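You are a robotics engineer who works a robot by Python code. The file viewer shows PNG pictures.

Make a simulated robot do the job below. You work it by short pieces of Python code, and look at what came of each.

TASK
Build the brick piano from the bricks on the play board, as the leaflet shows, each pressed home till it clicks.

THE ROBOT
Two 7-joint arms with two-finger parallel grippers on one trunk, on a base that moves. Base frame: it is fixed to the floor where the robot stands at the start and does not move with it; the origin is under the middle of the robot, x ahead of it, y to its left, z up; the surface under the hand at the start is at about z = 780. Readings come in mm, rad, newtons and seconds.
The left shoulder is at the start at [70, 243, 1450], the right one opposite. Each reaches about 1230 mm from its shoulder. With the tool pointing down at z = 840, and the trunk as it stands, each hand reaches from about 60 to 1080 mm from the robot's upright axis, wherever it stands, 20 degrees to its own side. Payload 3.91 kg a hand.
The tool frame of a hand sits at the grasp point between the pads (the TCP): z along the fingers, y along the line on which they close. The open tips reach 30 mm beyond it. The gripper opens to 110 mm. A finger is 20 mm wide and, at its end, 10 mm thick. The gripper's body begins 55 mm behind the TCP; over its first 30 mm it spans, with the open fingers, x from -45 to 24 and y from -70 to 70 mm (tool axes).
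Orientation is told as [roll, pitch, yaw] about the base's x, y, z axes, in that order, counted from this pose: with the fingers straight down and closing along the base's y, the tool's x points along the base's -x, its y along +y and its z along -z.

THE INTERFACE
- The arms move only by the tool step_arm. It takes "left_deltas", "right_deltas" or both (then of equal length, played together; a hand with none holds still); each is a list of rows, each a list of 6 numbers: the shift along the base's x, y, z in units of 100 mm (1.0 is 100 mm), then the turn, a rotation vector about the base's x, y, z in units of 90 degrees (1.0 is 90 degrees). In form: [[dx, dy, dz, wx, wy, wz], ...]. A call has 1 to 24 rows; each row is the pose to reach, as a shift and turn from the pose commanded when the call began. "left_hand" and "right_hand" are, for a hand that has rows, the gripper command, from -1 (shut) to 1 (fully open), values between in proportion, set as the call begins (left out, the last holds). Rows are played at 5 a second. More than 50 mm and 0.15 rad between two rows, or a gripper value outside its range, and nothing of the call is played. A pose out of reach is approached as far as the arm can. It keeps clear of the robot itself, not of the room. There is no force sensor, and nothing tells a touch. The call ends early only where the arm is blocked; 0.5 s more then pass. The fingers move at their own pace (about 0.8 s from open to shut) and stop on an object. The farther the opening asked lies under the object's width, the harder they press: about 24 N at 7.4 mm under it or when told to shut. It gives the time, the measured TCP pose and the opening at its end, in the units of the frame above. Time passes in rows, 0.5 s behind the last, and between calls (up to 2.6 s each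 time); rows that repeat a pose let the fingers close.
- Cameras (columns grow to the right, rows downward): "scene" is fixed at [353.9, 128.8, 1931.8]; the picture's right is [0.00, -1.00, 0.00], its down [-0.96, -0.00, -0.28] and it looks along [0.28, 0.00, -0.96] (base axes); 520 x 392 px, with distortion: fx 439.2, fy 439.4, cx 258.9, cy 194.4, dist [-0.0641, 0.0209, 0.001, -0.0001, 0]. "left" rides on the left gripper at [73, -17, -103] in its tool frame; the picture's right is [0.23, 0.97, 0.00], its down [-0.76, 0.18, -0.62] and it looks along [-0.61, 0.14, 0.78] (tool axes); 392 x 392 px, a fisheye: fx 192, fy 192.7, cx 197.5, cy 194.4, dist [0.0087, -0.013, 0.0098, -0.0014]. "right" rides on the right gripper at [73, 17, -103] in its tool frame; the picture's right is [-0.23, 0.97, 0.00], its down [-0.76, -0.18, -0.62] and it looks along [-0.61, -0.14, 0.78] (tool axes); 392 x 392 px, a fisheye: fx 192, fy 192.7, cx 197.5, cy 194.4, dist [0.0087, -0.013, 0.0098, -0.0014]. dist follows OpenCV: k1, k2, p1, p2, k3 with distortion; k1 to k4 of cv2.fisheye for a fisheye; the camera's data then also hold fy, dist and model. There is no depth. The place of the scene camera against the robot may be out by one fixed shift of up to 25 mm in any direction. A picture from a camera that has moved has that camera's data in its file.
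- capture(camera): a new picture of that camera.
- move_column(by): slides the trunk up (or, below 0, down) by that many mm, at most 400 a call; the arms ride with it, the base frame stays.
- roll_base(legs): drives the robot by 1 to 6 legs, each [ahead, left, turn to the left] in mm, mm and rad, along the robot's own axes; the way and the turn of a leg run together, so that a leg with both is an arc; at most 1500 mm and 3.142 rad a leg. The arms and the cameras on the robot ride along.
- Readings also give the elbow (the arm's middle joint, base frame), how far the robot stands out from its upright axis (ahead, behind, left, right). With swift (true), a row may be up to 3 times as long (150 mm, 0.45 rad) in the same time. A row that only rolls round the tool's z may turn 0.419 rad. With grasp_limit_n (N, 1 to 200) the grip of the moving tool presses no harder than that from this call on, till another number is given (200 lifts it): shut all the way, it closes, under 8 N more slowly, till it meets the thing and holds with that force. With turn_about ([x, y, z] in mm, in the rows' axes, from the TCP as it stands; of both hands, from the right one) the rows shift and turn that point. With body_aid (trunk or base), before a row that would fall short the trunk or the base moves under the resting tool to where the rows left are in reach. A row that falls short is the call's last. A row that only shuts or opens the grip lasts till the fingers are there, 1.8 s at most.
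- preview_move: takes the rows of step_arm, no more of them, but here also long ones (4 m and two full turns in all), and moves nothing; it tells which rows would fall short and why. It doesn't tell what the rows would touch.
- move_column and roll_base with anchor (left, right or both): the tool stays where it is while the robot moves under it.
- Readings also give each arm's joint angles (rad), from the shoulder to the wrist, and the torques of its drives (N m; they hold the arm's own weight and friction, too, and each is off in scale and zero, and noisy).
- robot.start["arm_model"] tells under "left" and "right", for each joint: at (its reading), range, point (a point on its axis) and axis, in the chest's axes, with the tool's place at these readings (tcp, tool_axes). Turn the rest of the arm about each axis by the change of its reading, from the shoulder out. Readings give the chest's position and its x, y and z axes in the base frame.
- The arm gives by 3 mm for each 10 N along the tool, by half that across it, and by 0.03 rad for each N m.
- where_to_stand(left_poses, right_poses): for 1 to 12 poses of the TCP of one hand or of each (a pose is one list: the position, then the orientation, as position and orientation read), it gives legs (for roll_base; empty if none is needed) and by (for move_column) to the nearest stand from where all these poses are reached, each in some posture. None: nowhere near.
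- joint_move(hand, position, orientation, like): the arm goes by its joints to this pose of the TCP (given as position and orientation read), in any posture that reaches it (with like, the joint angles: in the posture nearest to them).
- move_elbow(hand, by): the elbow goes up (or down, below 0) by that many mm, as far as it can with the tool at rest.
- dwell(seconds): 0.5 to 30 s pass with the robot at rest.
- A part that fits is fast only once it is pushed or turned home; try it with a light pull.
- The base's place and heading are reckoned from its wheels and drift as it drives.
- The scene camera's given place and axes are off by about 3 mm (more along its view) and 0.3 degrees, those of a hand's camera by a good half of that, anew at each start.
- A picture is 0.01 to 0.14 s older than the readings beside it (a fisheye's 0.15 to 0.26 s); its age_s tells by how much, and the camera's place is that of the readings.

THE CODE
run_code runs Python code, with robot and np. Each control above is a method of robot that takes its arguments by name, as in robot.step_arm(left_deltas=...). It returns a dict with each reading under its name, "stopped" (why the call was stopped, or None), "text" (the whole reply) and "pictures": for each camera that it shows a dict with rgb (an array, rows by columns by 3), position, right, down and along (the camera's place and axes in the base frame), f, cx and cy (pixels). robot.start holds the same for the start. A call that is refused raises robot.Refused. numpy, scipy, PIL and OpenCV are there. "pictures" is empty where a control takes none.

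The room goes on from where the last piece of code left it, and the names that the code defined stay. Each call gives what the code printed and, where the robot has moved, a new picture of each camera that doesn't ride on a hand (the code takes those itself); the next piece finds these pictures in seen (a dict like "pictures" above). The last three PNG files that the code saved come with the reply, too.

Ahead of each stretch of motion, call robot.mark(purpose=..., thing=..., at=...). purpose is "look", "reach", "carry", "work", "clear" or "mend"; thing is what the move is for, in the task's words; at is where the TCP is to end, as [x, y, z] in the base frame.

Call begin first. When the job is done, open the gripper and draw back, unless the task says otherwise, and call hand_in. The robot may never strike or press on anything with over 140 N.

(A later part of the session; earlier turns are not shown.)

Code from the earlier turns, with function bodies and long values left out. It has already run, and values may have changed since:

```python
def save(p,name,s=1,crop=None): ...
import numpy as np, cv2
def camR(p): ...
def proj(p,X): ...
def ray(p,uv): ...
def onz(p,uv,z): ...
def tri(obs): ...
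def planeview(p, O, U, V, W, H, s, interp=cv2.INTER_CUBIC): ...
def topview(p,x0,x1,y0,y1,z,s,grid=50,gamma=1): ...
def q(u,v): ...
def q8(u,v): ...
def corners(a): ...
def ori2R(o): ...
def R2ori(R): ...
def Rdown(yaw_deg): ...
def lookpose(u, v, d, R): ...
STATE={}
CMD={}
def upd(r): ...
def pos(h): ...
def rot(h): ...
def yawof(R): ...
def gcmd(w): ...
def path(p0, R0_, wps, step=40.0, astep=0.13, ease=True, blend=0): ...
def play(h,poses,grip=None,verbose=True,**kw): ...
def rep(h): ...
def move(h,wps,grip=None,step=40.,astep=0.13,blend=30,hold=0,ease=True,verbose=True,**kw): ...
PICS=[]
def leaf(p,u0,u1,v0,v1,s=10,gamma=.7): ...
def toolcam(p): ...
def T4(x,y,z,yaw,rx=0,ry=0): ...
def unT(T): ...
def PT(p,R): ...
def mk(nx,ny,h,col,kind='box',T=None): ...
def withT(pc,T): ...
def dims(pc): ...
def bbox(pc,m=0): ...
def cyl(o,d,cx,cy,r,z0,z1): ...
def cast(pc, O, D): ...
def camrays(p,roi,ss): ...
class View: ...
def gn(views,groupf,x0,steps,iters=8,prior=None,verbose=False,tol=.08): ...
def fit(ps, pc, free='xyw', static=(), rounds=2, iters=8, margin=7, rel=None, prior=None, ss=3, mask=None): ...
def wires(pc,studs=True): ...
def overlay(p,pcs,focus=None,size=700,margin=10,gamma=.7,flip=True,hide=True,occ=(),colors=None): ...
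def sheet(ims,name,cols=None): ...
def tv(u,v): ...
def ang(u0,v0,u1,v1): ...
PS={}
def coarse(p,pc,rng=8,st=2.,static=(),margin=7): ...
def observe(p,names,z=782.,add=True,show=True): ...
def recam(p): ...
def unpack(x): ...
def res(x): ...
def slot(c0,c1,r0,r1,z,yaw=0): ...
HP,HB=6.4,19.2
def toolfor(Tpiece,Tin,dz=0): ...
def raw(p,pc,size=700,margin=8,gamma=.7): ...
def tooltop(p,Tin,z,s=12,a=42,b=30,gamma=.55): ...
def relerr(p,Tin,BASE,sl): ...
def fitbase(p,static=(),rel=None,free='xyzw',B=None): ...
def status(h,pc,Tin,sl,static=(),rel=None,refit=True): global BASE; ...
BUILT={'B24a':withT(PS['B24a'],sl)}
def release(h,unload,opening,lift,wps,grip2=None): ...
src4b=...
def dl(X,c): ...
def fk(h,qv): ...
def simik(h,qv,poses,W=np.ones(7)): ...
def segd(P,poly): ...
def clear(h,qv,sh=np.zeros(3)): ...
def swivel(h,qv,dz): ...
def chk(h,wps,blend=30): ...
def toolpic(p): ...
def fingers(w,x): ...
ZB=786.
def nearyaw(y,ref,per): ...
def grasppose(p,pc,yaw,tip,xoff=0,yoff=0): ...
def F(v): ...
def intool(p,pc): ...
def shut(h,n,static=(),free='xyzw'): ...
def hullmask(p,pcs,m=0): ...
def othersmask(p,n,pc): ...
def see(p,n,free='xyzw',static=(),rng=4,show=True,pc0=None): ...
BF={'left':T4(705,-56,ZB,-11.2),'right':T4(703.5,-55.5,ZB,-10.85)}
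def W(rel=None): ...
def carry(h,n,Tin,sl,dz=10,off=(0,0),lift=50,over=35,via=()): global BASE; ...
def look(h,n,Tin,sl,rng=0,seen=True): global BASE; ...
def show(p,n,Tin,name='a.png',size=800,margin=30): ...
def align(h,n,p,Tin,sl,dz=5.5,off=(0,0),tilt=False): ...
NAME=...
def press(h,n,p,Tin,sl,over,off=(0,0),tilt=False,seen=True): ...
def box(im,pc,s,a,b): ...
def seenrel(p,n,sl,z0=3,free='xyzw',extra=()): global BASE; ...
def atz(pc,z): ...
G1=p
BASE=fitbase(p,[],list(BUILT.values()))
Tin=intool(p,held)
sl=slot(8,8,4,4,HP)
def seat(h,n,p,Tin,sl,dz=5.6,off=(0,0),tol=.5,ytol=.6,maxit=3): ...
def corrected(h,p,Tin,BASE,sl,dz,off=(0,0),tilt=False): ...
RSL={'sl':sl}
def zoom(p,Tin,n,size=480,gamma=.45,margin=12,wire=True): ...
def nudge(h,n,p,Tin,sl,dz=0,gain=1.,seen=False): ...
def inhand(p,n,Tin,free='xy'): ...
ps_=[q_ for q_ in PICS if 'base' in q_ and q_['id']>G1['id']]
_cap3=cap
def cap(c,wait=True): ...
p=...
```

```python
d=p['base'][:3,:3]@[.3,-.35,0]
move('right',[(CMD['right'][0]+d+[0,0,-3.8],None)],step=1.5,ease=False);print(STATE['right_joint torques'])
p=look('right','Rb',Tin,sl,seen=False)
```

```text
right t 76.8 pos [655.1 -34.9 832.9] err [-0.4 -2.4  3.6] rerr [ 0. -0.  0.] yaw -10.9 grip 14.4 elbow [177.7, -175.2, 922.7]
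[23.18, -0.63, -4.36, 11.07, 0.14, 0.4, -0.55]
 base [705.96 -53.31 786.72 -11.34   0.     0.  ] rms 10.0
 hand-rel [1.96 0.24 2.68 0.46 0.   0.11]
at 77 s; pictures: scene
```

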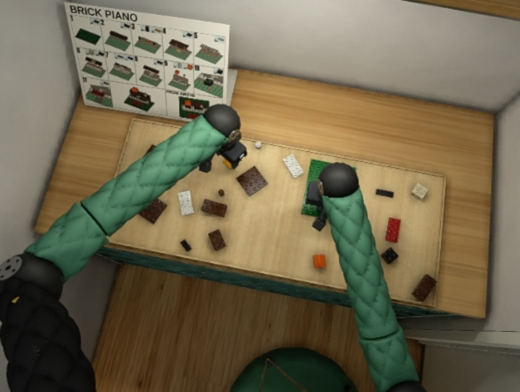

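```python
def track(ps_,ref='Blue'):
  for q_ in ps_:
    b=see(q_,ref,'xyw',rng=0,show=False,pc0=atz(PS[ref],q_['base'][2,3]));d=PS[ref]['T'][:3,3]-b['T'][:3,3]
    tcp=q_['TT'][:3,3]+d
    print('cmd',q_['cmd'][0],'true-cmd',tcp-q_['cmd'][0],'read-cmd',q_['TT'][:3,3]-q_['cmd'][0],'slot',((q_['base']@sl)[:3,3]+d)[:2],q_['state']['right_joint angles'])
ps2=[q_ for q_ in PICS if 'base' in q_][-5:]
track(ps2)
for q_ in ps2[-2:]:
    H=withT(PS['Rb'],q_['TT']@Tin)
    print(fit(q_,withT(BASE,q_['base']),'xyzwt',static=[H],ss=2,rel=list(BUILT.values()),margin=5)[1])
inhand(p,'Rb',Tin)
def both(q_):
    B_=withT(BASE,q_['base']);H=withT(PS['Rb'],q_['TT']@Tin)
    return overlay(q_,[B_,H],[H],size=750,margin=22,gamma=.5,hide=False,colors=[(0,255,255),(255,255,0)])
sheet([both(ps2[-2]),both(p)],'a.png')
```

```text
cmd [652.27 -32.21 821.58] true-cmd [-1.25 -2.88 11.76] read-cmd [-0.77 -1.29 11.42] slot [652.4  -35.14] [0.133, -0.101, -0.293, 1.698, -0.061, -1.848, 0.478]
cmd [652.27 -32.21 833.58] true-cmd [-2.34 -3.44  1.54] read-cmd [-1.57 -1.29  2.42] slot [652.38 -35.28] [0.127, -0.099, -0.293, 1.712, -0.061, -1.854, 0.476]
cmd [652.27 -32.21 833.58] true-cmd [-2.33 -3.43  1.57] read-cmd [-1.57 -1.29  2.42] slot [652.47 -35.3 ] [0.127, -0.099, -0.293, 1.712, -0.061, -1.854, 0.476]
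cmd [655.26 -32.14 833.13] true-cmd [-2.39 -2.58  1.97] read-cmd [-1.86 -1.26  1.67] slot [652.52 -35.19] [0.133, -0.101, -0.293, 1.705, -0.061, -1.852, 0.476]
cmd [655.48 -32.54 829.33] true-cmd [-1.25 -2.2   2.85] read-cmd [-0.38 -2.36  3.57] slot [651.76 -34.3 ] [0.134, -0.101, -0.291, 1.698, -0.059, -1.847, 0.476]
[706.4  -52.57 785.47 -11.31  -0.3    0.24]
[705.96 -53.31 786.81 -11.37  -0.1    0.04]
 in hand shift [-0.11  0.25  0.  ] [0.28 0.45 0.  ]
at 77 s; pictures: a.png
```

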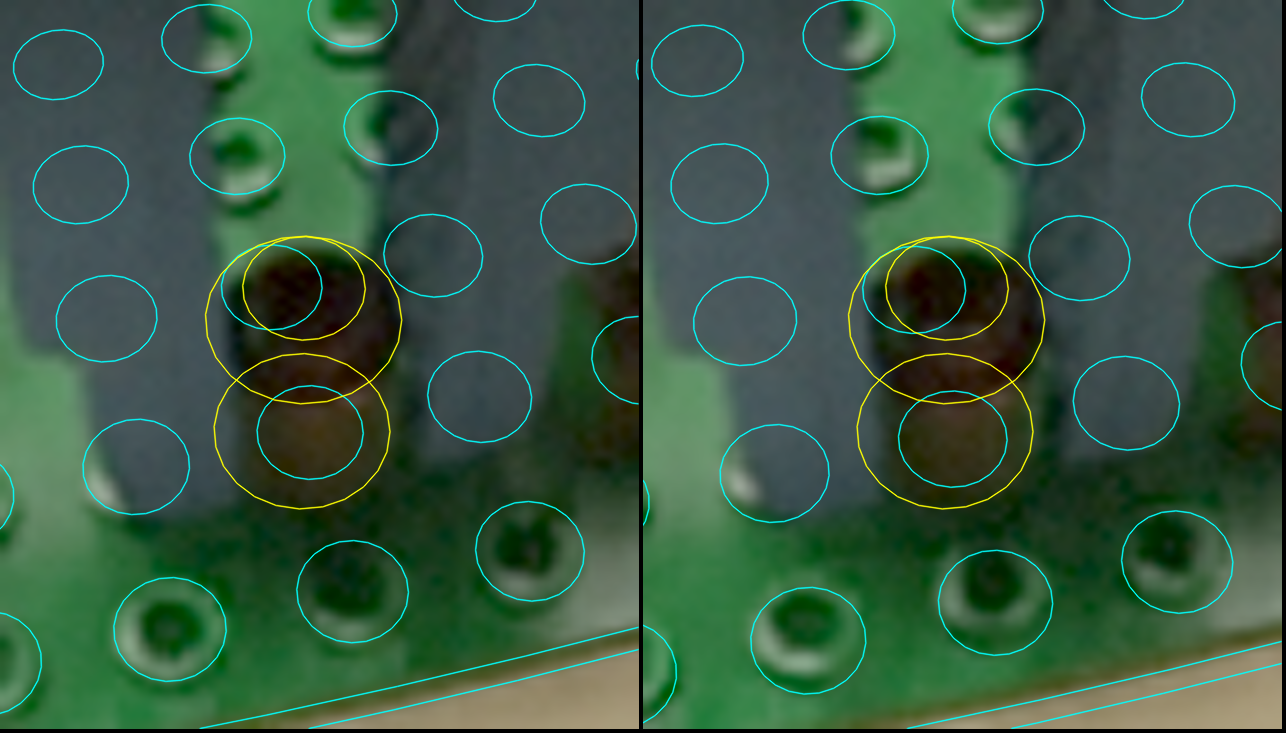

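```python
def basev(q_,T,ss=2,margin=5):
    H=withT(PS['Rb'],q_['TT']@Tin)
    gf=lambda T:[withT(BASE,T)]+[withT(r,T@r['T']) for r in BUILT.values()]
    return View(q_,gf(T),[H],margin,ss),gf
for q_ in ps2[-2:]:
    v,gf=basev(q_,q_['base'])
    for dz in(-1,0,1):
        row=[]
        for dx in np.arange(-2,2.1,.5):
            v.wt[:]=1;v.colors(gf(q_['base']@T4(dx,0,dz,0)));v.colors(gf(q_['base']@T4(dx,0,dz,0)));row.append(v.cost*100)
        print(dz,np.array(row).round(1))
    print()
v,gf=basev(p,p['base']);r_=v.colors(gf(p['base']))
A=np.zeros(v.img.shape,np.float32);A[v.ok]=v.y;Bm=np.zeros_like(A);Bm[v.ok]=v.y-r_
f=lambda a:cv2.resize(np.clip(a*2.5+128,0,255).astype(np.uint8)[::-1,::-1],None,fx=4,fy=4,interpolation=cv2.INTER_CUBIC)
sheet([f(A),f(Bm)],'a.png')
```

```text
-1 [43.2 40.7 40.7 40.8 39.2 38.3 42.  47.1 51.2]
0 [39.3 38.5 38.4 37.1 36.  39.  44.1 48.  50.7]
1 [40.1 39.9 39.1 38.5 40.1 44.6 48.4 51.1 53.4]

-1 [54.5 52.6 50.1 47.1 44.5 44.2 44.6 43.2 42.2]
0 [52.  49.3 45.9 42.9 41.6 41.8 40.9 40.  42.4]
1 [51.8 48.6 45.4 43.2 43.  43.1 42.6 43.9 48.2]
at 77 s; pictures: a.png
```

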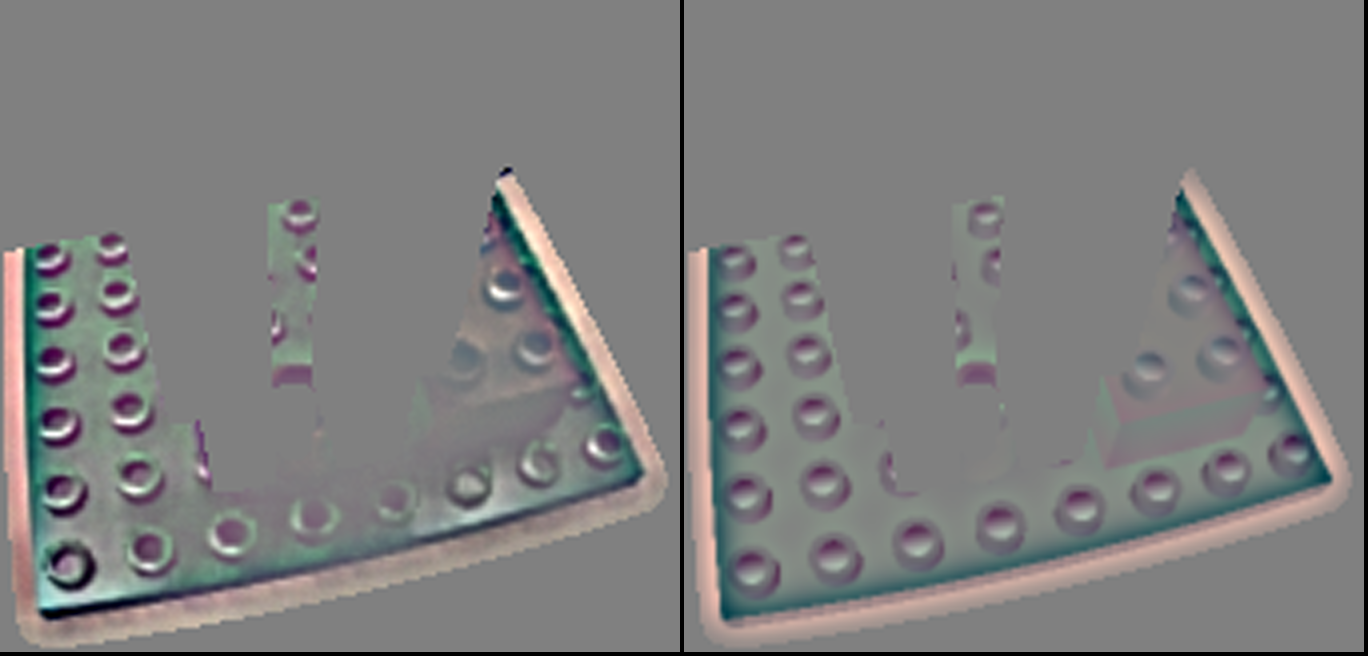

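```python
src5=src4b.replace("""            t=np.where(m,ts,t);lb=np.where(m,np.where(top,np.where(hole,9,5),6),lb)
            f=np.where(top,np.where(hole,1/GEO['hr'],0),1/GEO['sr'])
            c=np.where(m,px*f,c);s=np.where(m,py*f,s)
""","""            dd=-GEO['hd']/d[:,2];floor=np.hypot(px+dd*d[:,0],py+dd*d[:,1])<GEO['hr']
            t=np.where(m,ts,t);lb=np.where(m,np.where(top,np.where(hole,np.where(floor,13,9),5 if GEO['ring'] else 0),10),lb)
            c=np.where(m,0,c);s=np.where(m,0,s)
""").replace("GEO=dict(pitch=16.,sh=4.0,sr=4.8,hr=3.0,HB=19.2,HP=6.4)","GEO=dict(pitch=16.,sh=4.5,sr=4.7,hr=3.0,HB=19.2,HP=6.4,hd=4.0,ring=0)").replace("NF=14","NF=16")
assert src5!=src4b
exec(src5)
for q_ in ps2[-2:]:
    v,gf=basev(q_,q_['base'])
    for dz in(-1,0,1):
        row=[]
        for dx in np.arange(-2,2.1,.5):
            v.wt[:]=1;v.colors(gf(q_['base']@T4(dx,0,dz,0)));v.colors(gf(q_['base']@T4(dx,0,dz,0)));row.append(v.cost*100)
        print(dz,np.array(row).round(1))
    print()
allp=[q_ for q_ in PICS if 'base' in q_ and q_['id']>G1['id']]
T0=Tin.copy();T0[:3,3]=[.27,0,40.04]
for q_ in allp:
    H=withT(PS['Rb'],q_['TT']@Tin)
    pc,x,sd,vs=fit(q_,withT(BASE,q_['base']),'xyzw',static=[H],ss=2,rel=list(BUILT.values()),margin=5,iters=10)
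    print(relerr(q_,T0,withT(BASE,q_['base']),sl)[0][:4],'->',relerr(q_,T0,pc,sl)[0][:4],round(vs[0].rms,1));q_['base']=pc['T']
track(allp)
```

```text
-1 [45.9 43.8 43.2 42.  39.6 38.6 42.7 47.9 52.1]
0 [41.8 40.3 39.2 37.2 36.3 39.7 45.  49.2 52.1]
1 [41.2 40.3 39.2 38.8 40.7 45.6 49.6 52.4 54.9]

-1 [55.7 54.2 52.1 49.7 47.5 46.7 45.9 43.7 42.8]
0 [53.4 51.1 48.2 45.4 43.6 42.7 41.2 40.4 43.2]
1 [53.3 50.5 47.3 44.8 43.7 43.3 43.1 44.7 49.2]

[ 1.36 -2.06 12.63  0.03] -> [ 1.34 -2.03 12.7  -0.01] 8.9
[ 0.52 -0.17  5.35  0.06] -> [ 0.49 -0.15  5.44  0.01] 8.9
[-0.76  0.54  5.07  0.  ] -> [-0.79  0.57  5.17 -0.04] 7.6
[-1.03 -1.04  2.05  0.07] -> [-1.04 -1.01  2.13  0.06] 8.9
[-0.86 -1.01  2.02  0.1 ] -> [-0.94 -0.96  2.11  0.05] 8.6
[ 0.85 -0.78  2.19  0.38] -> [-0.6  -0.76  2.22  0.29] 7.7
[-1.2  -0.44  2.01  0.3 ] -> [-1.41 -0.39  2.17  0.18] 8.8
[-1.41 -0.46  2.07  0.25] -> [-1.52 -0.44  2.2   0.21] 7.9
[-1.47 -0.22  0.9   0.27] -> [-1.52 -0.2   0.97  0.24] 8.7
[-2.44 -0.76  2.68  0.33] -> [-2.52 -0.73  2.75  0.28] 9.0
[-2.52 -0.74  2.71  0.3 ] -> [-2.55 -0.73  2.76  0.27] 8.2
[0.14 0.6  2.66 0.24] -> [0.17 0.64 2.68 0.21] 8.8
[ 2.24  0.05 -0.26  0.46] -> [ 0.87  0.13 -0.26  0.36] 9.7
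cmd [651.34 -36.3  842.44] true-cmd [ 0.38 -2.4   2.7 ] read-cmd [ 0.56 -2.    3.26] slot [650.6  -36.42] [0.134, -0.098, -0.291, 1.728, -0.056, -1.873, 0.475]
cmd [650.39 -34.02 835.4 ] true-cmd [ 0.85 -2.73  2.48] read-cmd [ 1.21 -1.98  2.7 ] slot [650.61 -36.47] [0.131, -0.098, -0.293, 1.716, -0.058, -1.859, 0.476]
cmd [649.91 -33.76 835.65] true-cmd [ 0.22 -2.11  1.96] read-cmd [ 0.49 -0.94  2.75] slot [650.61 -36.54] [0.129, -0.099, -0.293, 1.717, -0.059, -1.859, 0.476]
cmd [650.34 -34.19 824.58] true-cmd [-0.84 -3.19 10.  ] read-cmd [-1.14 -2.61 10.42] slot [650.54 -36.5 ] [0.129, -0.098, -0.29, 1.707, -0.056, -1.852, 0.475]
cmd [651.56 -33.36 824.58] true-cmd [-1.26 -3.34  9.97] read-cmd [-1.56 -3.04 10.22] slot [651.04 -35.95] [0.133, -0.099, -0.291, 1.705, -0.058, -1.854, 0.475]
cmd [651.56 -33.36 831.58] true-cmd [ 0.12 -2.5   3.08] read-cmd [ 0.54 -2.44  2.82] slot [652.23 -35.16] [0.129, -0.099, -0.293, 1.709, -0.059, -1.85, 0.476]
cmd [650.88 -32.43 831.58] true-cmd [ 0.13 -2.71  3.03] read-cmd [-0.08 -2.57  2.82] slot [652.28 -35.03] [0.129, -0.099, -0.295, 1.71, -0.061, -1.85, 0.478]
cmd [652.27 -32.21 828.58] true-cmd [-1.39 -3.09  6.06] read-cmd [-1.27 -2.49  5.82] slot [652.35 -35.15] [0.131, -0.099, -0.295, 1.707, -0.063, -1.852, 0.478]
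cmd [652.27 -32.21 821.58] true-cmd [-1.23 -2.84 11.84] read-cmd [-0.77 -1.29 11.42] slot [652.47 -35.13] [0.133, -0.101, -0.293, 1.698, -0.061, -1.848, 0.478]
cmd [652.27 -32.21 833.58] true-cmd [-2.34 -3.41  1.61] read-cmd [-1.57 -1.29  2.42] slot [652.46 -35.29] [0.127, -0.099, -0.293, 1.712, -0.061, -1.854, 0.476]
cmd [652.27 -32.21 833.58] true-cmd [-2.33 -3.41  1.63] read-cmd [-1.57 -1.29  2.42] slot [652.49 -35.31] [0.127, -0.099, -0.293, 1.712, -0.061, -1.854, 0.476]
cmd [655.26 -32.14 833.13] true-cmd [-2.39 -2.59  1.99] read-cmd [-1.86 -1.26  1.67] slot [652.49 -35.22] [0.133, -0.101, -0.293, 1.705, -0.061, -1.852, 0.476]
cmd [655.48 -32.54 829.33] true-cmd [-1.26 -2.22  2.85] read-cmd [-0.38 -2.36  3.57] slot [653.08 -34.68] [0.134, -0.101, -0.291, 1.698, -0.059, -1.847, 0.476]
at 77 s; pictures: none, as the robot has not moved
```

```python
BASE=withT(BASE,p['base'])
robot.mark(purpose='work',thing=NAME['Rb'],at=F(CMD['right'][0]-[0,0,3]))
move('right',[(CMD['right'][0]+[0,0,-8],None)],step=3,ease=False);print(STATE['right_joint torques'])
p=look('right','Rb',Tin,sl,seen=False);inhand(p,'Rb',Tin)
```

```text
right t 78.0 pos [654.9 -33.6 829.5] err [-0.6 -1.1  8.2] rerr [-0. -0.  0.] yaw -10.9 grip 14.4 elbow [177.7, -175.6, 923.2]
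[15.75, -0.45, -5.27, 7.76, 0.7, 1.14, -0.44]
 base [707.37 -52.36 786.03 -11.31   0.     0.  ] rms 8.8
 hand-rel [ 0.37  0.38 -0.03  0.42 -0.06  0.17]
 in hand shift [-0.27  0.69 -0.  ] [0.36 0.55 0.  ]
at 79 s; pictures: scene
```

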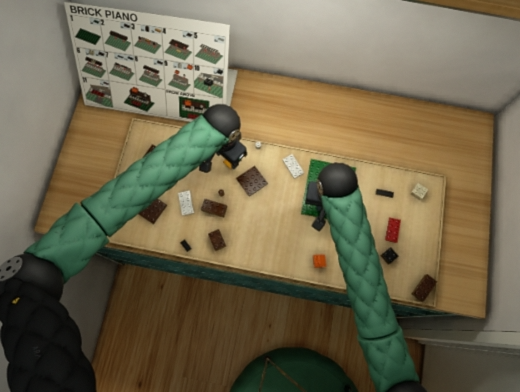

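```python
move('right',[(CMD['right'][0]+[0,0,-2.5],None)],step=3,ease=False);print(STATE['right_joint torques'])
p=look('right','Rb',Tin,sl,seen=False);inhand(p,'Rb',Tin)
```

```text
right t 79.0 pos [655.2 -33.6 829.3] err [-0.3 -1.1 10.5] rerr [0. 0. 0.] yaw -10.9 grip 14.4 elbow [178.2, -178.8, 922.3]
[12.53, 1.04, -4.38, 4.38, 0.29, 1.33, -0.53]
 base [707.36 -52.49 785.99 -11.37   0.     0.  ] rms 8.2
 hand-rel [ 0.58  0.45 -0.28  0.43  0.    0.29]
 in hand shift [-0.39  0.74 -0.  ] [0.4 0.6 0. ]
at 79 s; pictures: scene
```

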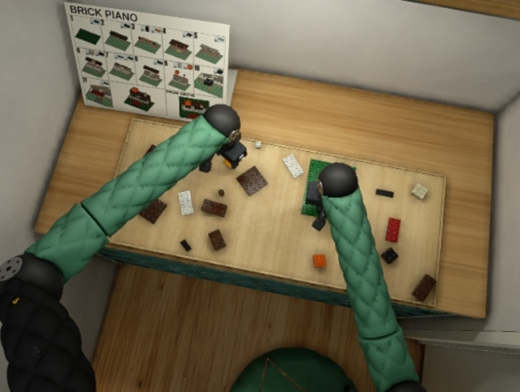

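```python
BUILT['Rb']=withT(PS['Rb'],sl);BF['right']=atz(BASE,ZB)['T'];RSL['sl']=None
x=unT(PS['Tan']['T']);pt=np.array([x[0],x[1],858]);Rt=Rdown(x[3]-90)
c=chk('right',[(CMD['right'][0]+[0,0,45],None),(pt,Rt)])
if c>20:
    robot.mark(purpose='clear',thing=NAME['Rb'],at=F(pt))
    release('right',7.5,22,42,[(pt+[0,0,10],Rt),(pt,Rt)])
p=cap('left');H1=p
PS['Y']=see(p,'Y');see(p,'P44b');PS['Ra']=see(p,'Ra');print(unT(intool(p,PS['Y'])))
sheet([overlay(p,[PS['Y'],PS['Ra'],PS['P44b']],size=900,margin=25)],'a.png')
```

```text
clearance 113 elbow [ 218. -262.  928.] q [ 0.21  0.03  0.07  1.68  0.02 -1.89  0.56]
right t 83.3 pos [ 700.6 -297.8  861. ] err [-2.7 -2.4  3. ] rerr [ 0. -0. -0.] yaw -36.0 grip 21.4 elbow [208.9, -264.5, 927.6]
  Y [784.16 221.22 785.42  46.4 ] d [-1.83  0.36 -0.58 -1.04] sd [0.3  0.22 0.82 0.3 ] rms 6.4
  P44b [733.36 158.32 787.59  35.13] d [-2.43  4.03  1.59  0.1 ] sd [0.03 0.07 0.1  0.06] rms 11.1
  Ra [697.51 240.07 786.78   0.  ] d [-2.01  3.03  0.78  0.  ] sd [0.14 0.15 0.76 0.  ] rms 6.8
[  -1.48   -1.16   67.09   91.14 -179.77    0.05]
at 84 s; pictures: scene, a.png
```

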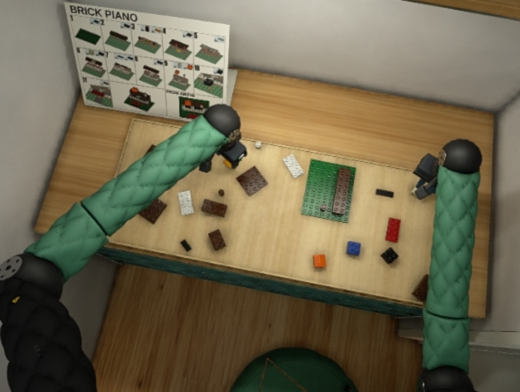

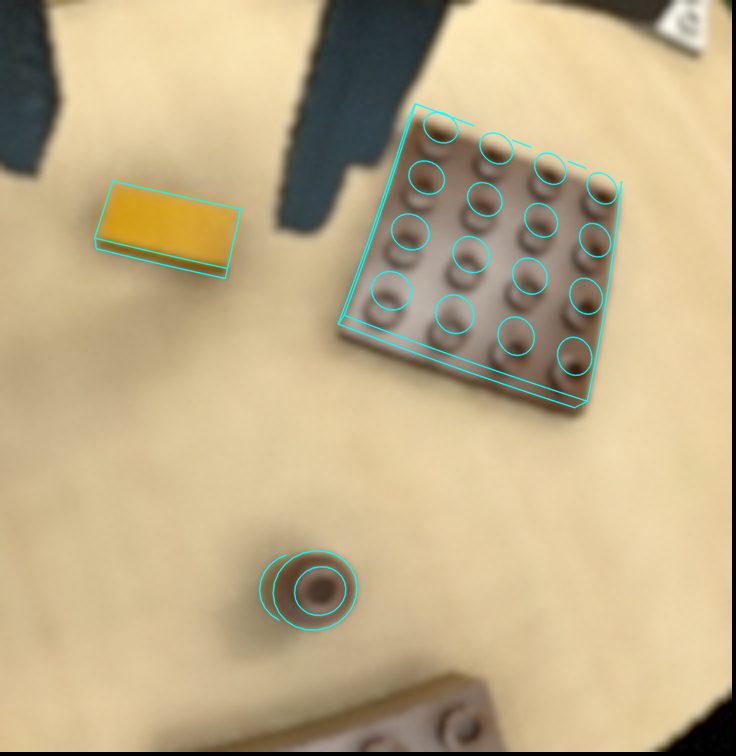

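```python
src6=src5.replace("s.C=np.zeros((K,3),np.float32)","s.A=A;s.Ai=np.linalg.solve(Aw.T@A+.02*np.eye(len(use)),Aw.T);s.C=np.zeros((K,3),np.float32)").replace("J.append(((v.synth(groupf(x+e,k))-v.synth(groupf(x-e,k)))/2).ravel())","j_=(v.synth(groupf(x+e,k))-v.synth(groupf(x-e,k)))/2;J.append((j_-.85*v.A@(v.Ai@j_)).ravel())").replace("gs)*1.3;dx/=max(1,np.abs(dx).max()/5)","gs);dx/=max(1,np.abs(dx).max()/3)")
exec(src6);open('lib2.py','w').write(src6)
def coarse(p,pc,rng=8,st=1.,static=(),margin=7,rel=()):
    gf=lambda T:[withT(pc,T)]+[withT(r,T@r['T']) for r in rel]
    v=View(p,gf(pc['T']),static,margin+int(rng*192/np.linalg.norm(pc['T'][:3,3]-p['position'])),ss=1);seen_={}
    def c(dx,dy):
        if (dx,dy) not in seen_:
            T=pc['T'].copy();T[:2,3]+=[dx,dy];v.wt[:]=1;v.colors(gf(T));seen_[dx,dy]=(v.rms,T)
    for dx in np.arange(-rng,rng+.1,2.):
        for dy in np.arange(-rng,rng+.1,2.):c(dx,dy)
    for k in sorted(seen_,key=lambda k:seen_[k][0])[:2]:
        for dx in(-1,0,1):
            for dy in(-1,0,1):c(k[0]+dx,k[1]+dy)
    return withT(pc,min(seen_.values(),key=lambda a:a[0])[1])
for n in('P44b','Ra','Y','B24b'): PS[n]=see(H1,n,rng=8,pc0=atz(PS[n],ZB))
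sheet([overlay(H1,[PS[n] for n in('P44b','Ra','Y')],size=700,margin=10)],'a.png')
```

```text
P44b [733.37 158.28 787.51  35.15] d [-2.41  3.99  1.51  0.12] sd [0.03 0.07 0.11 0.06] rms 11.1
  Ra [697.5  240.07 786.76   0.  ] d [-0.01 -0.01 -0.01  0.  ] sd [0.16 0.17 0.84 0.  ] rms 6.8
  Y [784.14 221.22 785.46  46.4 ] d [-0.02  0.    0.04 -0.01] sd [0.32 0.23 0.86 0.3 ] rms 6.4
  B24b [655.76 258.19 786.64  73.13] d [-0.89  2.44  0.64  0.03] sd [0.08 0.05 0.23 0.09] rms 7.8
at 84 s; pictures: a.png
```

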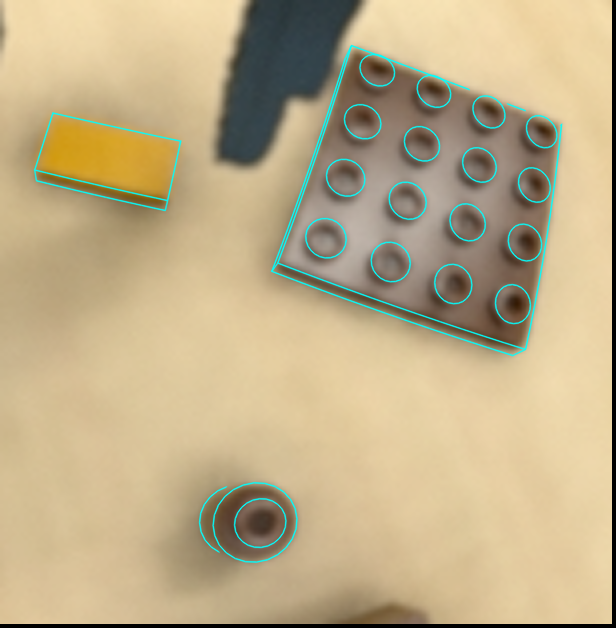

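```python
def boardz(p,names,show=True):
    zs=[];ws=[]
    for n in names.split():
        try:
            pc=coarse(p,PS[n],rng=4);pc,x,sd,vs=fit(p,pc,'xyzw',mask=othersmask(p,n,pc));zs.append(x[2]);ws.append(1/(sd[2]**2+.5**2))
        except Exception as e: print(n,e)
    z=np.average(zs,weights=ws)
    if show: print(' board z',np.round(zs,1),round(z,2),'tip est',round(p['TT'][2,3]-30-z,2))
    return z
PS['Y']=see(H1,'Y','xyw',rng=0,pc0=atz(PS['Y'],786.9));x=unT(PS['Y']['T'])
pt,Rt=grasppose(H1,PS['Y'],x[3]-90,3.8,xoff=4.5)
robot.mark(purpose='reach',thing=NAME['Y'],at=F(pt))
move('left',[(pt+[0,0,14],Rt),(pt,Rt)],step=14,blend=6,grip=42)
p=cap('left');H2_=p
z=boardz(p,'Y P44b Ra')
pc=see(p,'Y','xyw',rng=2,pc0=atz(PS['Y'],z));print(unT(intool(p,pc)))
sheet([overlay(p,[pc],size=600,margin=20)],'a.png')
```

```text
Y [783.63 221.56 786.9   46.47] d [-0.51  0.34  1.44  0.08] sd [0.1 0.1 0.  0.3] rms 6.4
left t 85.0 pos [778.9 224.  820.2] err [-0.8 -0.9  2. ] rerr [ 0.   -0.01  0.  ] yaw -43.6 grip 42.0 elbow [404.5, 541.2, 1146.4]
 board z [783.6 787.2 787.2] 786.74 tip est 4.16
  Y [783.21 220.65 786.74  46.51] d [-0.42 -0.9  -0.16  0.04] sd [0.12 0.12 0.   0.37] rms 6.7
[  -5.95   -0.28   34.17   89.88 -179.83   -0.29]
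at 85 s; pictures: scene, a.png
```

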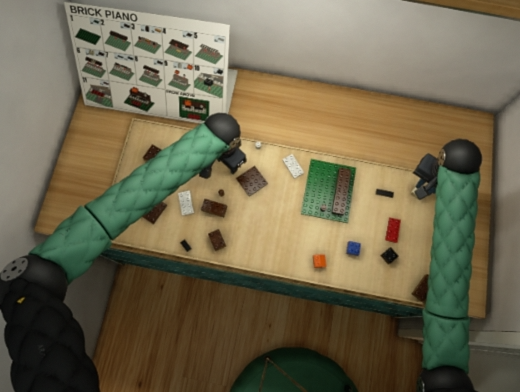

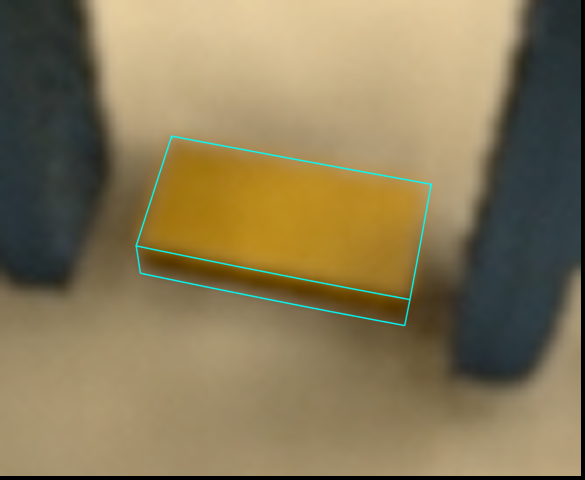

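```python
PS['Y']=pc
pt=CMD['left'][0]+[0,0,-.9]-CMD['left'][1][:,0]*.8
move('left',[(pt,None)],grip=0)
p=cap('left');H3=p
z=boardz(p,'P44b Ra')
t=p['TT'];T=atz(PS['Y'],z)['T'];T[:3,3]-=((T[:3,3]-t[:3,3])@t[:3,1])*t[:3,1]
held=see(p,'Y','xyw',rng=0,pc0=withT(PS['Y'],T));Tin=intool(p,held);print(unT(Tin))
see(p,'Y','xyzw',rng=0,pc0=held)
sheet([overlay(p,[held],size=600,margin=15),overlay(p,[],[held],size=600,margin=15)],'a.png')
```

```text
left t 86.4 pos [780.4 223.7 817.7] err [ 0.1 -0.7  0.4] rerr [ 0. -0.  0.] yaw -43.6 grip 31.1 elbow [406.7, 540.5, 1149.3]
 board z [785.  785.4] 785.12 tip est 2.58
  Y [785.19 220.85 785.12  46.33] d [ 1.98  0.19 -1.62 -0.18] sd [0.69 0.73 0.   0.53] rms 5.8
[  -5.33    1.13   32.59   90.07 -179.94   -0.06]
  Y [785.14 222.35 787.04  45.76] d [ 1.94  1.7   0.3  -0.75] sd [0.42 0.51 1.06 0.53] rms 5.6
at 87 s; pictures: scene, a.png
```

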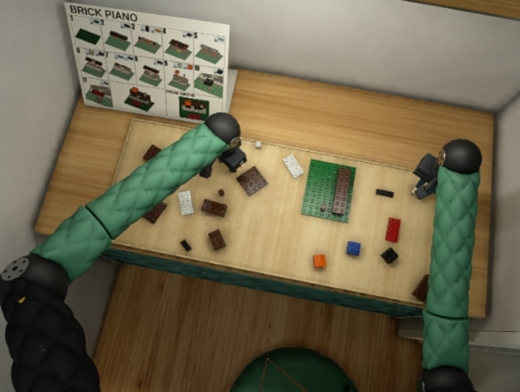

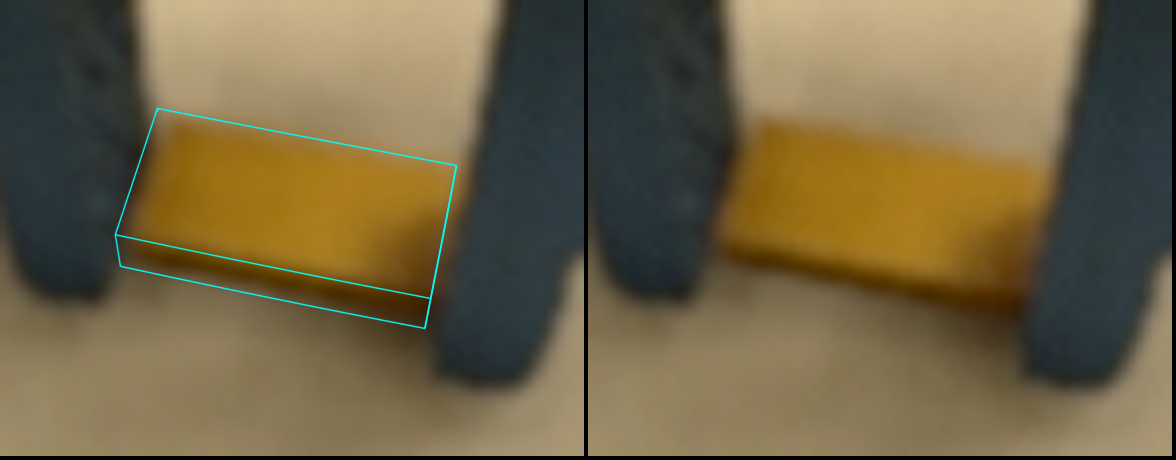

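```python
def fittool(p,n,Tin,free='x',static=(),mask=None,show=True):
    x=unT(Tin);pc=PS[n];a=np.degrees(.35/(max(pc['nx'],pc['ny'])*8))
    st=[.35*('x' in free),.35*('y' in free),.5*('z' in free),a*('w' in free),0,0]
    gf=lambda x,k:[withT(pc,p['TT']@T4(*x))]
    for r_ in range(2):
        vs=[View(p,gf(x,0),static,mask=mask)];x,sd=gn(vs,gf,x,st,8)
    if show: print(' in tool',x[:4],'sd',sd[:4],'rms %.1f'%vs[0].rms)
    return T4(*x)
Tin[1,3]=0;Tin=fittool(H3,'Y',Tin,'xw')
sl=slot(4,5,3,3,HP)
BF['left']=BF['right']@T4(-.5,0,0,-.3)
def look(h,n,Tin,sl,rng=0,seen=True):
    global BASE
    p=cap(h);H=withT(PS[n],p['TT']@Tin);rel=list(BUILT.values())
    if rng: BASE=coarse(p,BASE,static=[H],rng=rng,rel=rel)
    pc,x,sd,vs=fit(p,BASE,'xyzw',static=[H],ss=2,rel=rel,iters=8,margin=5);BASE=pc;p['base']=BASE['T'].copy()
    print(' base',x[:4],'sd',sd[:4],'rms %.1f'%vs[0].rms)
    e=relerr(p,Tin,BASE,sl)[0];print(' hand-rel',e)
    if seen:
        H2,x,sd,vs=fit(p,H,'xyzw',static=[BASE]+W());p['seen']=unT(np.linalg.inv(BASE['T']@sl)@H2['T'])
        print(' seen-rel',p['seen'][:4],'sd',sd[:4],'rms %.1f'%vs[0].rms)
    p['e']=e
    return p
p=carry('left','Y',Tin,sl,dz=13,off=(0,6),lift=45,over=25)
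show(p,'Y',Tin,size=1000,margin=70)
```

```text
in tool [-5.32  0.   32.59 90.05] sd [0.08 0.   0.   0.55] rms 5.8
 clearance 135 elbow [ 488.  387. 1136.] q [ 0.92  0.34 -1.47  1.48  0.97 -1.4  -0.61]
left t 90.1 pos [707.5 -48.8 842.9] err [-0.   0.3  4.9] rerr [-0.01 -0.   -0.  ] yaw -101.8 grip 31.1 elbow [486.0, 396.1, 1134.6]
 base [707.21 -51.56 786.74 -11.61] sd [0.03 0.04 0.04 0.02] rms 6.0
 hand-rel [-0.25  5.34 17.2  -0.25 -0.29 -0.06]
 seen-rel [-2.55  5.52 17.86  1.25] sd [0.22 0.95 1.42 0.51] rms 3.2
at 91 s; pictures: scene, a.png
```

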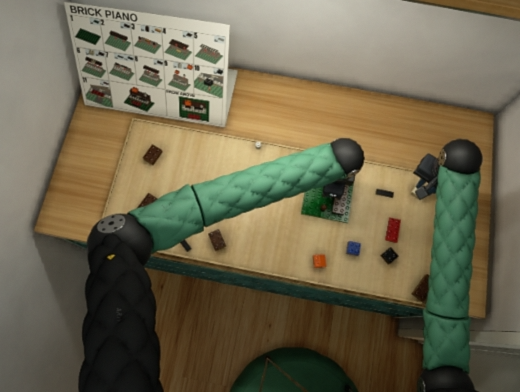

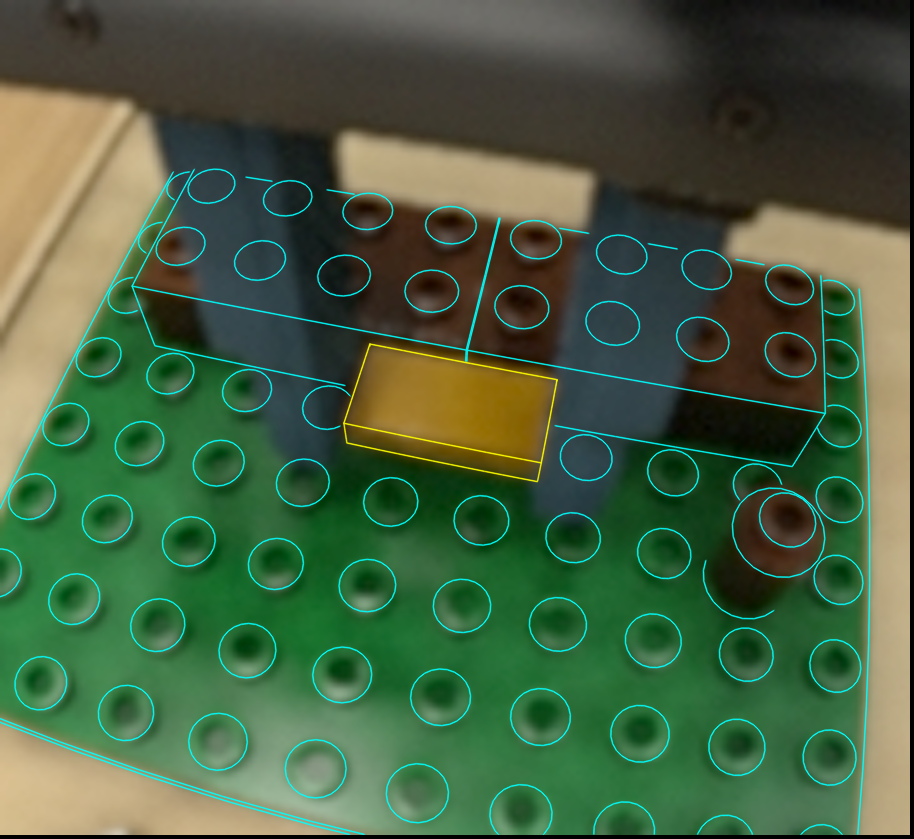

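```python
def align(h,n,p,Tin,sl,dz=5.5,off=(0,0),tilt=False,seen=False):
    pt,Rt=corrected(h,p,Tin,withT(BASE,p['base']),sl,dz,off,tilt);print(' shift',pt-CMD[h][0])
    move(h,[(pt,Rt)],step=8)
    return look(h,n,Tin,sl,seen=seen)
p=align('left','Y',p,Tin,sl,dz=6.5,off=(0,.6))
```

```text
shift [ -0.74  -4.69 -10.7 ]
left t 91.4 pos [706.5 -54.5 828.9] err [-0.3 -0.7  1.6] rerr [-0.01  0.    0.  ] yaw -101.2 grip 31.1 elbow [483.4, 389.8, 1130.6]
 base [707.06 -51.84 785.93 -11.22] sd [0.03 0.04 0.04 0.02] rms 5.8
 hand-rel [-0.1  -0.    4.01 -0.01 -0.23  0.11]
at 92 s; pictures: scene
```

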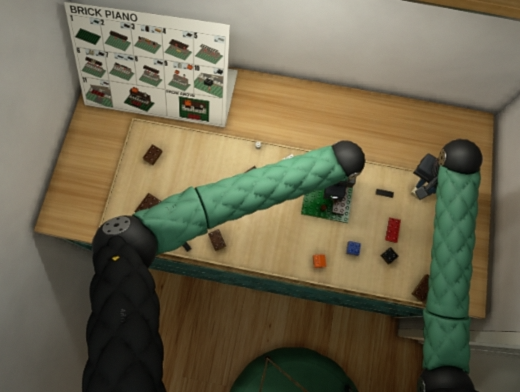

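```python
def push(h,n,Tin,sl,d,step=3,seen=False,mark=True):
    if mark: robot.mark(purpose='work',thing=NAME[n],at=F(CMD[h][0]-[0,0,min(d,4.5)]))
    t0=np.array(STATE[h+'_joint torques'])
    move(h,[(CMD[h][0]+[0,0,-d],None)],step=step,ease=False);dt=np.array(STATE[h+'_joint torques'])-t0
    t,R,pts,axs=fk(h,STATE[h+'_joint angles']);Jz=np.cross(axs,(t-pts)/1000)[:,2];print(' dF about %.0f N'%(-(Jz@dt)/(Jz@Jz)))
    return look(h,n,Tin,sl,seen=seen)
p=push('left','Y',Tin,sl,6,seen=True)
```

```text
left t 92.8 pos [706.  -55.  828.6] err [-0.8 -1.2  7.3] rerr [-0.  0.  0.] yaw -101.2 grip 31.1 elbow [483.6, 385.4, 1133.6]
 dF about 15 N
 base [706.5  -52.44 786.54 -11.15] sd [0.02 0.03 0.04 0.02] rms 6.5
 hand-rel [-0.03 -0.03  3.09 -0.08 -0.11  0.11]
 seen-rel [1.15 0.09 3.28 1.47] sd [0.4  0.41 0.63 0.65] rms 2.9
at 93 s; pictures: scene
```

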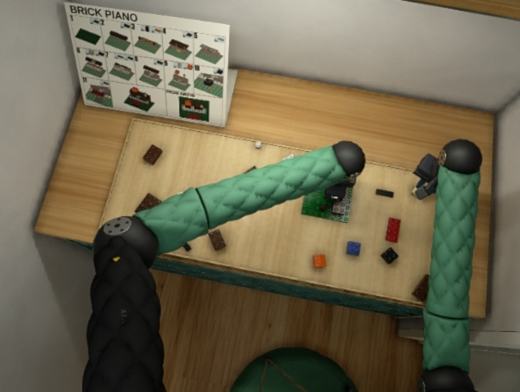

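```python
def tips(p,sl): return unT(np.linalg.inv(p['base']@sl)@p['TT']@T4(0,0,30,0))
def lookb(h,n,sl,z0=0,fitp=True,free='z'):
    global BASE
    p=cap(h);rel=[r for k,r in BUILT.items() if k!=n];H=withT(PS[n],BASE['T']@sl@T4(0,0,z0,0))
    pc,x,sd,vs=fit(p,BASE,'xyzw',ss=2,rel=rel+[withT(PS[n],sl@T4(0,0,z0,0))],iters=8,margin=5);BASE=pc;p['base']=BASE['T'].copy()
    t=tips(p,sl);print(' base',x[:4],'rms %.1f'%vs[0].rms,'tips rel',t[:3],'over top %.2f'%(t[2]-dims(PS[n])[2]-(0 if PS[n]['kind']=='tile' else 4.5)-1.3));p['tips']=t
    if fitp: height(p,n,sl,z0,free)
    return p
def height(p,n,sl,z0=0,free='z'):
    B_=withT(BASE,p['base']);rel=[withT(r,B_['T']@r['T']) for k,r in BUILT.items() if k!=n]
    H2,x,sd,vs=fit(p,withT(PS[n],B_['T']@sl@T4(0,0,z0,0)),free,static=[B_]+rel);e=unT(np.linalg.inv(B_['T']@sl)@H2['T'])
    print('  ',n,'seen',e if 't' in free else e[:4],'sd',sd if 't' in free else sd[:4],'rms %.1f'%vs[0].rms);return e
def force(h,t0):
    dt=np.array(STATE[h+'_joint torques'])-t0;t,R,pts,axs=fk(h,STATE[h+'_joint angles']);Jz=np.cross(axs,(t-pts)/1000)[:,2];print(' F about %.0f N'%(-(Jz@dt)/(Jz@Jz)))
h='left';neutral=CMD[h][0]+[0,0,5.1];R=CMD[h][1]
move(h,[(neutral-[0,0,.5],None)],step=10)
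play(h,[(neutral,R),(neutral+[0,0,1],R),(neutral+[0,0,6],R),(neutral+[0,0,9],R)],grip=37)
t0=np.array(STATE[h+'_joint torques'])
q0=neutral-R[:,0]*1.0
play(h,[(q0+[0,0,9],R)]*2+[(q0+[0,0,z],R) for z in(7,4,1,-2,-5)],grip=11);force(h,t0)
p=lookb(h,'Y',sl,fitp=False)
```

```text
left t 93.8 pos [706.  -55.1 828.6] err [-0.8 -1.3  2.7] rerr [-0.  0.  0.] yaw -101.4 grip 31.1 elbow [481.2, 385.7, 1129.8]
left t 95.5 pos [705.7 -55.6 836.9] err [-1.1 -1.8  1.5] rerr [-0.  0.  0.] yaw -101.4 grip 37.2 elbow [481.5, 386.1, 1133.2]
left t 97.1 pos [704.9 -56.9 830.9] err [-1.7 -2.1  9.5] rerr [-0.  0.  0.] yaw -101.4 grip 10.9 elbow [483.1, 384.2, 1129.8]
 F about 20 N
 base [703.63 -53.2  786.78 -10.19] rms 6.5 tips rel [1.97 4.46 7.62] over top -0.08
at 98 s; pictures: scene
```

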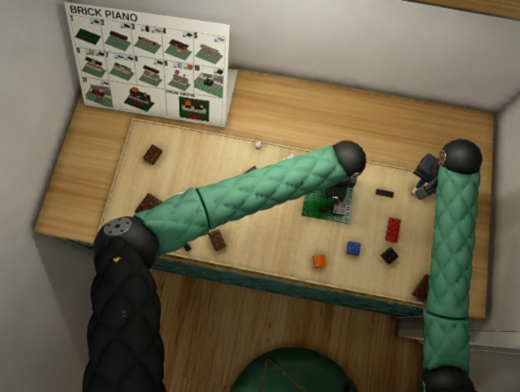

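```python
BUILT['Y']=withT(PS['Y'],sl);BF['left']=atz(BASE,ZB)['T']
def goto(h,n,yaw,grip,lift=35,z=853,xoff=0,purpose='reach',pre=[]):
    x=unT(PS[n]['T']);Rt=Rdown(yaw);pt=np.array([x[0],x[1],z])+Rt[:,0]*xoff
    wps=pre+([(CMD[h][0]+[0,0,lift],None)] if lift else [])+[(pt+[0,0,12],Rt),(pt,Rt)]
    if chk(h,wps)<15: raise Exception('clearance')
    robot.mark(purpose=purpose,thing=NAME[n],at=F(pt))
    move(h,wps,grip=grip,blend=25)
    return cap(h)
p=goto('left','Ra',-95,25,lift=48);I1=p
z=boardz(p,'Ra B24b P44b W24a')
PS['Ra']=see(p,'Ra','xy',pc0=atz(PS['Ra'],z));PS['B24b']=see(p,'B24b');PS['W24a']=see(p,'W24a',rng=6)
sheet([overlay(p,[PS[n] for n in('Ra','B24b','W24a')],size=700,margin=15)],'a.png')
```

```text
clearance 81 elbow [ 385.  601. 1193.] q [ 0.87  0.79 -1.4   1.69  1.04 -1.3  -0.73]
left t 100.5 pos [699.3 239.5 855.6] err [ 1.8 -0.6  2.6] rerr [-0.01 -0.   -0.  ] yaw -95.1 grip 24.8 elbow [385.5, 607.4, 1199.2]
 board z [785.2 787.5 786.2 785. ] 786.02 tip est 39.58
  Ra [697.35 238.29 786.02   0.  ] d [-0.16 -1.78 -0.74  0.  ] sd [0.08 0.09 0.   0.  ] rms 5.5
  B24b [655.41 257.51 787.46  73.29] d [-0.35 -0.68  0.82  0.16] sd [0.1  0.11 0.28 0.12] rms 6.5
  W24a [670.8  333.43 784.95  12.62] d [-2.56  0.45 -1.05 -0.64] sd [0.04 0.04 0.16 0.07] rms 9.7
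at 101 s; pictures: scene, a.png
```

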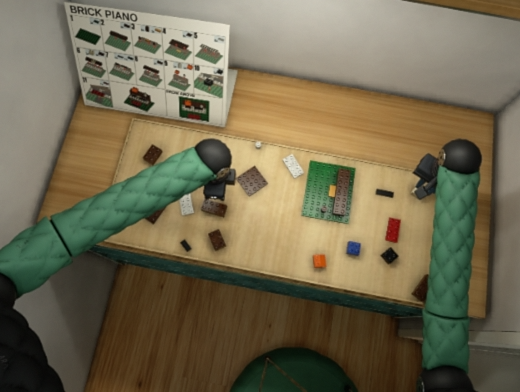

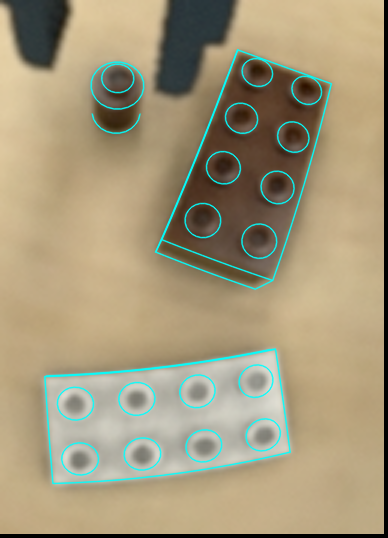

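```python
def grasp(h,n,p,yaw,tip,refs,xoff=0,yoff=0,pyaw=0,step=16,grip=None,free='x'):
    pt,Rt=grasppose(p,PS[n],yaw,tip,xoff,yoff)
    robot.mark(purpose='reach',thing=NAME[n],at=F(pt))
    dz=CMD[h][0][2]-pt[2]
    move(h,[(pt+[0,0,min(dz*.7,26)],Rt),(pt,Rt)],step=step,blend=6,grip=grip)
    move(h,[(pt,Rt)],grip=0)
    p=cap(h);z=boardz(p,refs);t=p['TT']
    H=T4(0,0,z,yawof(t[:3,:3])+pyaw);H[:2,3]=(t@[-xoff,0,t[2,3]-z,1])[:2]
    Tin=np.linalg.inv(t)@H;Tin[1,3]=0
    pc=coarse(p,withT(PS[n],t@Tin),rng=2);Tin[0,3]=intool(p,pc)[0,3]
    m=othersmask(p,n,withT(PS[n],t@Tin))
    Tin=fittool(p,n,Tin,free,mask=m);fittool(p,n,Tin,'xyzw' if PS[n]['kind']!='round' else 'xyz',mask=m)
    sheet([zoom(p,Tin,n,gamma=.6,size=500),zoom(p,Tin,n,gamma=.6,size=500,wire=False)],'a.png')
    return p,Tin
p,Tin=grasp('left','Ra',I1,-101,10,'B24b W24a Ra',yoff=.5);I2=p
```

```text
left t 102.2 pos [694.8 238.  826.1] err [-1.  -1.3  2.7] rerr [-0.  0.  0.] yaw -100.8 grip 24.8 elbow [386.9, 598.6, 1191.0]
left t 102.8 pos [694.7 237.8 826.5] err [-1.1 -1.5  3.1] rerr [-0.  0.  0.] yaw -100.8 grip 14.4 elbow [386.9, 598.6, 1191.0]
 board z [787.3 787.3 785.1] 787.12 tip est 9.38
 in tool [  0.67   0.    39.38 180.  ] sd [0.14 0.   0.   0.  ] rms 3.9
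 in tool [ -0.26   0.13  40.96 180.  ] sd [0.73 0.3  1.28 0.  ] rms 3.9
at 103 s; pictures: scene, a.png
```

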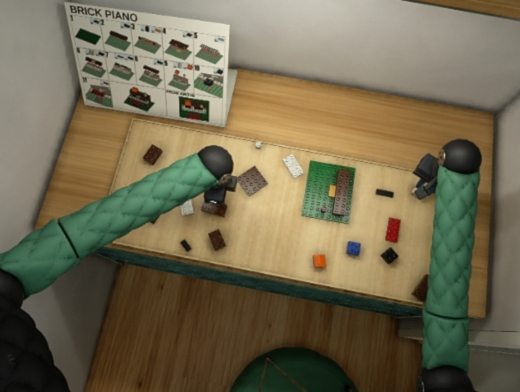

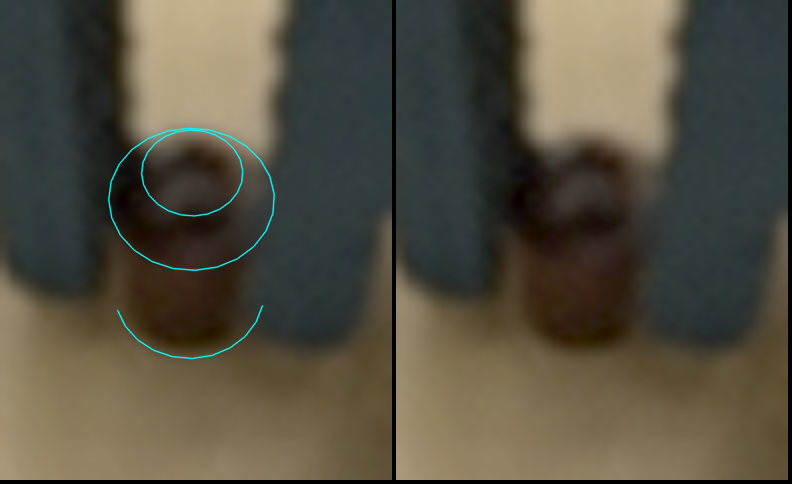

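```python
sl=slot(1,1,4,4,HP,-90);RSL['sl']=sl
p=carry('left','Ra',Tin,sl,dz=11,off=(0,2),lift=42,over=25)
p=align('left','Ra',p,Tin,sl,dz=7,off=(0,0))
show(p,'Ra',Tin,size=600,margin=40)
```

```text
clearance 82 elbow [ 503.  357. 1145.] q [ 0.95  0.28 -1.45  1.34  1.   -1.38 -0.67]
left t 106.5 pos [763.1 -54.7 844.7] err [1.  1.5 1.9] rerr [-0.01 -0.   -0.  ] yaw -100.2 grip 14.4 elbow [502.2, 365.7, 1149.4]
 base [703.34 -51.74 786.64 -10.15] sd [0.03 0.04 0.05 0.02] rms 5.2
 hand-rel [-0.9   3.27 13.58 -0.06  0.29 -0.11]
 seen-rel [-1.47  3.35 13.72 -0.06] sd [0.85 2.68 4.72 0.  ] rms 1.8
 shift [-3.37 -0.31 -6.58]
left t 107.6 pos [759.  -56.3 839. ] err [0.3 0.2 2.8] rerr [-0. -0. -0.] yaw -100.2 grip 14.4 elbow [498.5, 365.4, 1143.2]
 base [703.49 -52.58 786.46 -10.18] sd [0.03 0.04 0.05 0.02] rms 5.4
 hand-rel [ 1.24 -0.56  6.57 -0.03  0.29 -0.11]
at 108 s; pictures: scene, a.png
```

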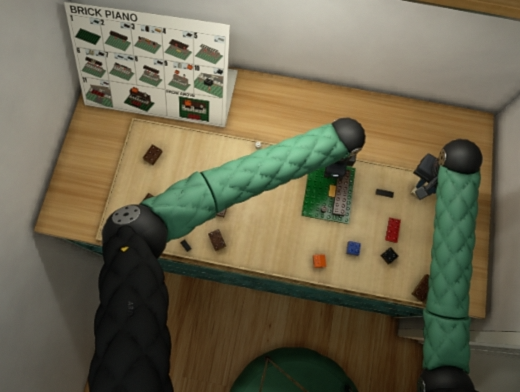

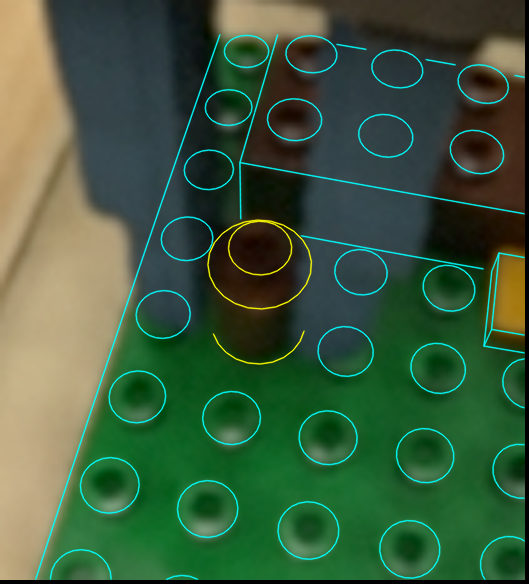

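```python
def good(p,n,off=(0,0),tol=.65,ytol=.7):
    e=p['e'];return np.hypot(e[0]-off[0],e[1]-off[1])<tol and (PS[n]['kind']=='round' or abs(e[3])<ytol)
p=align('left','Ra',p,Tin,sl,dz=5.0)
if good(p,'Ra'): p=push('left','Ra',Tin,sl,p['e'][2]+6.5)
```

```text
shift [ 0.77  1.12 -1.57]
left t 108.8 pos [758.6 -53.3 836.1] err [-0.9  2.1  1.5] rerr [-0. -0. -0.] yaw -100.2 grip 14.4 elbow [497.8, 367.4, 1144.9]
 base [703.11 -50.84 785.48 -10.12] sd [0.03 0.04 0.05 0.03] rms 4.8
 hand-rel [ 0.14 -0.69  4.94 -0.09  0.29 -0.11]
at 109 s; pictures: scene
```

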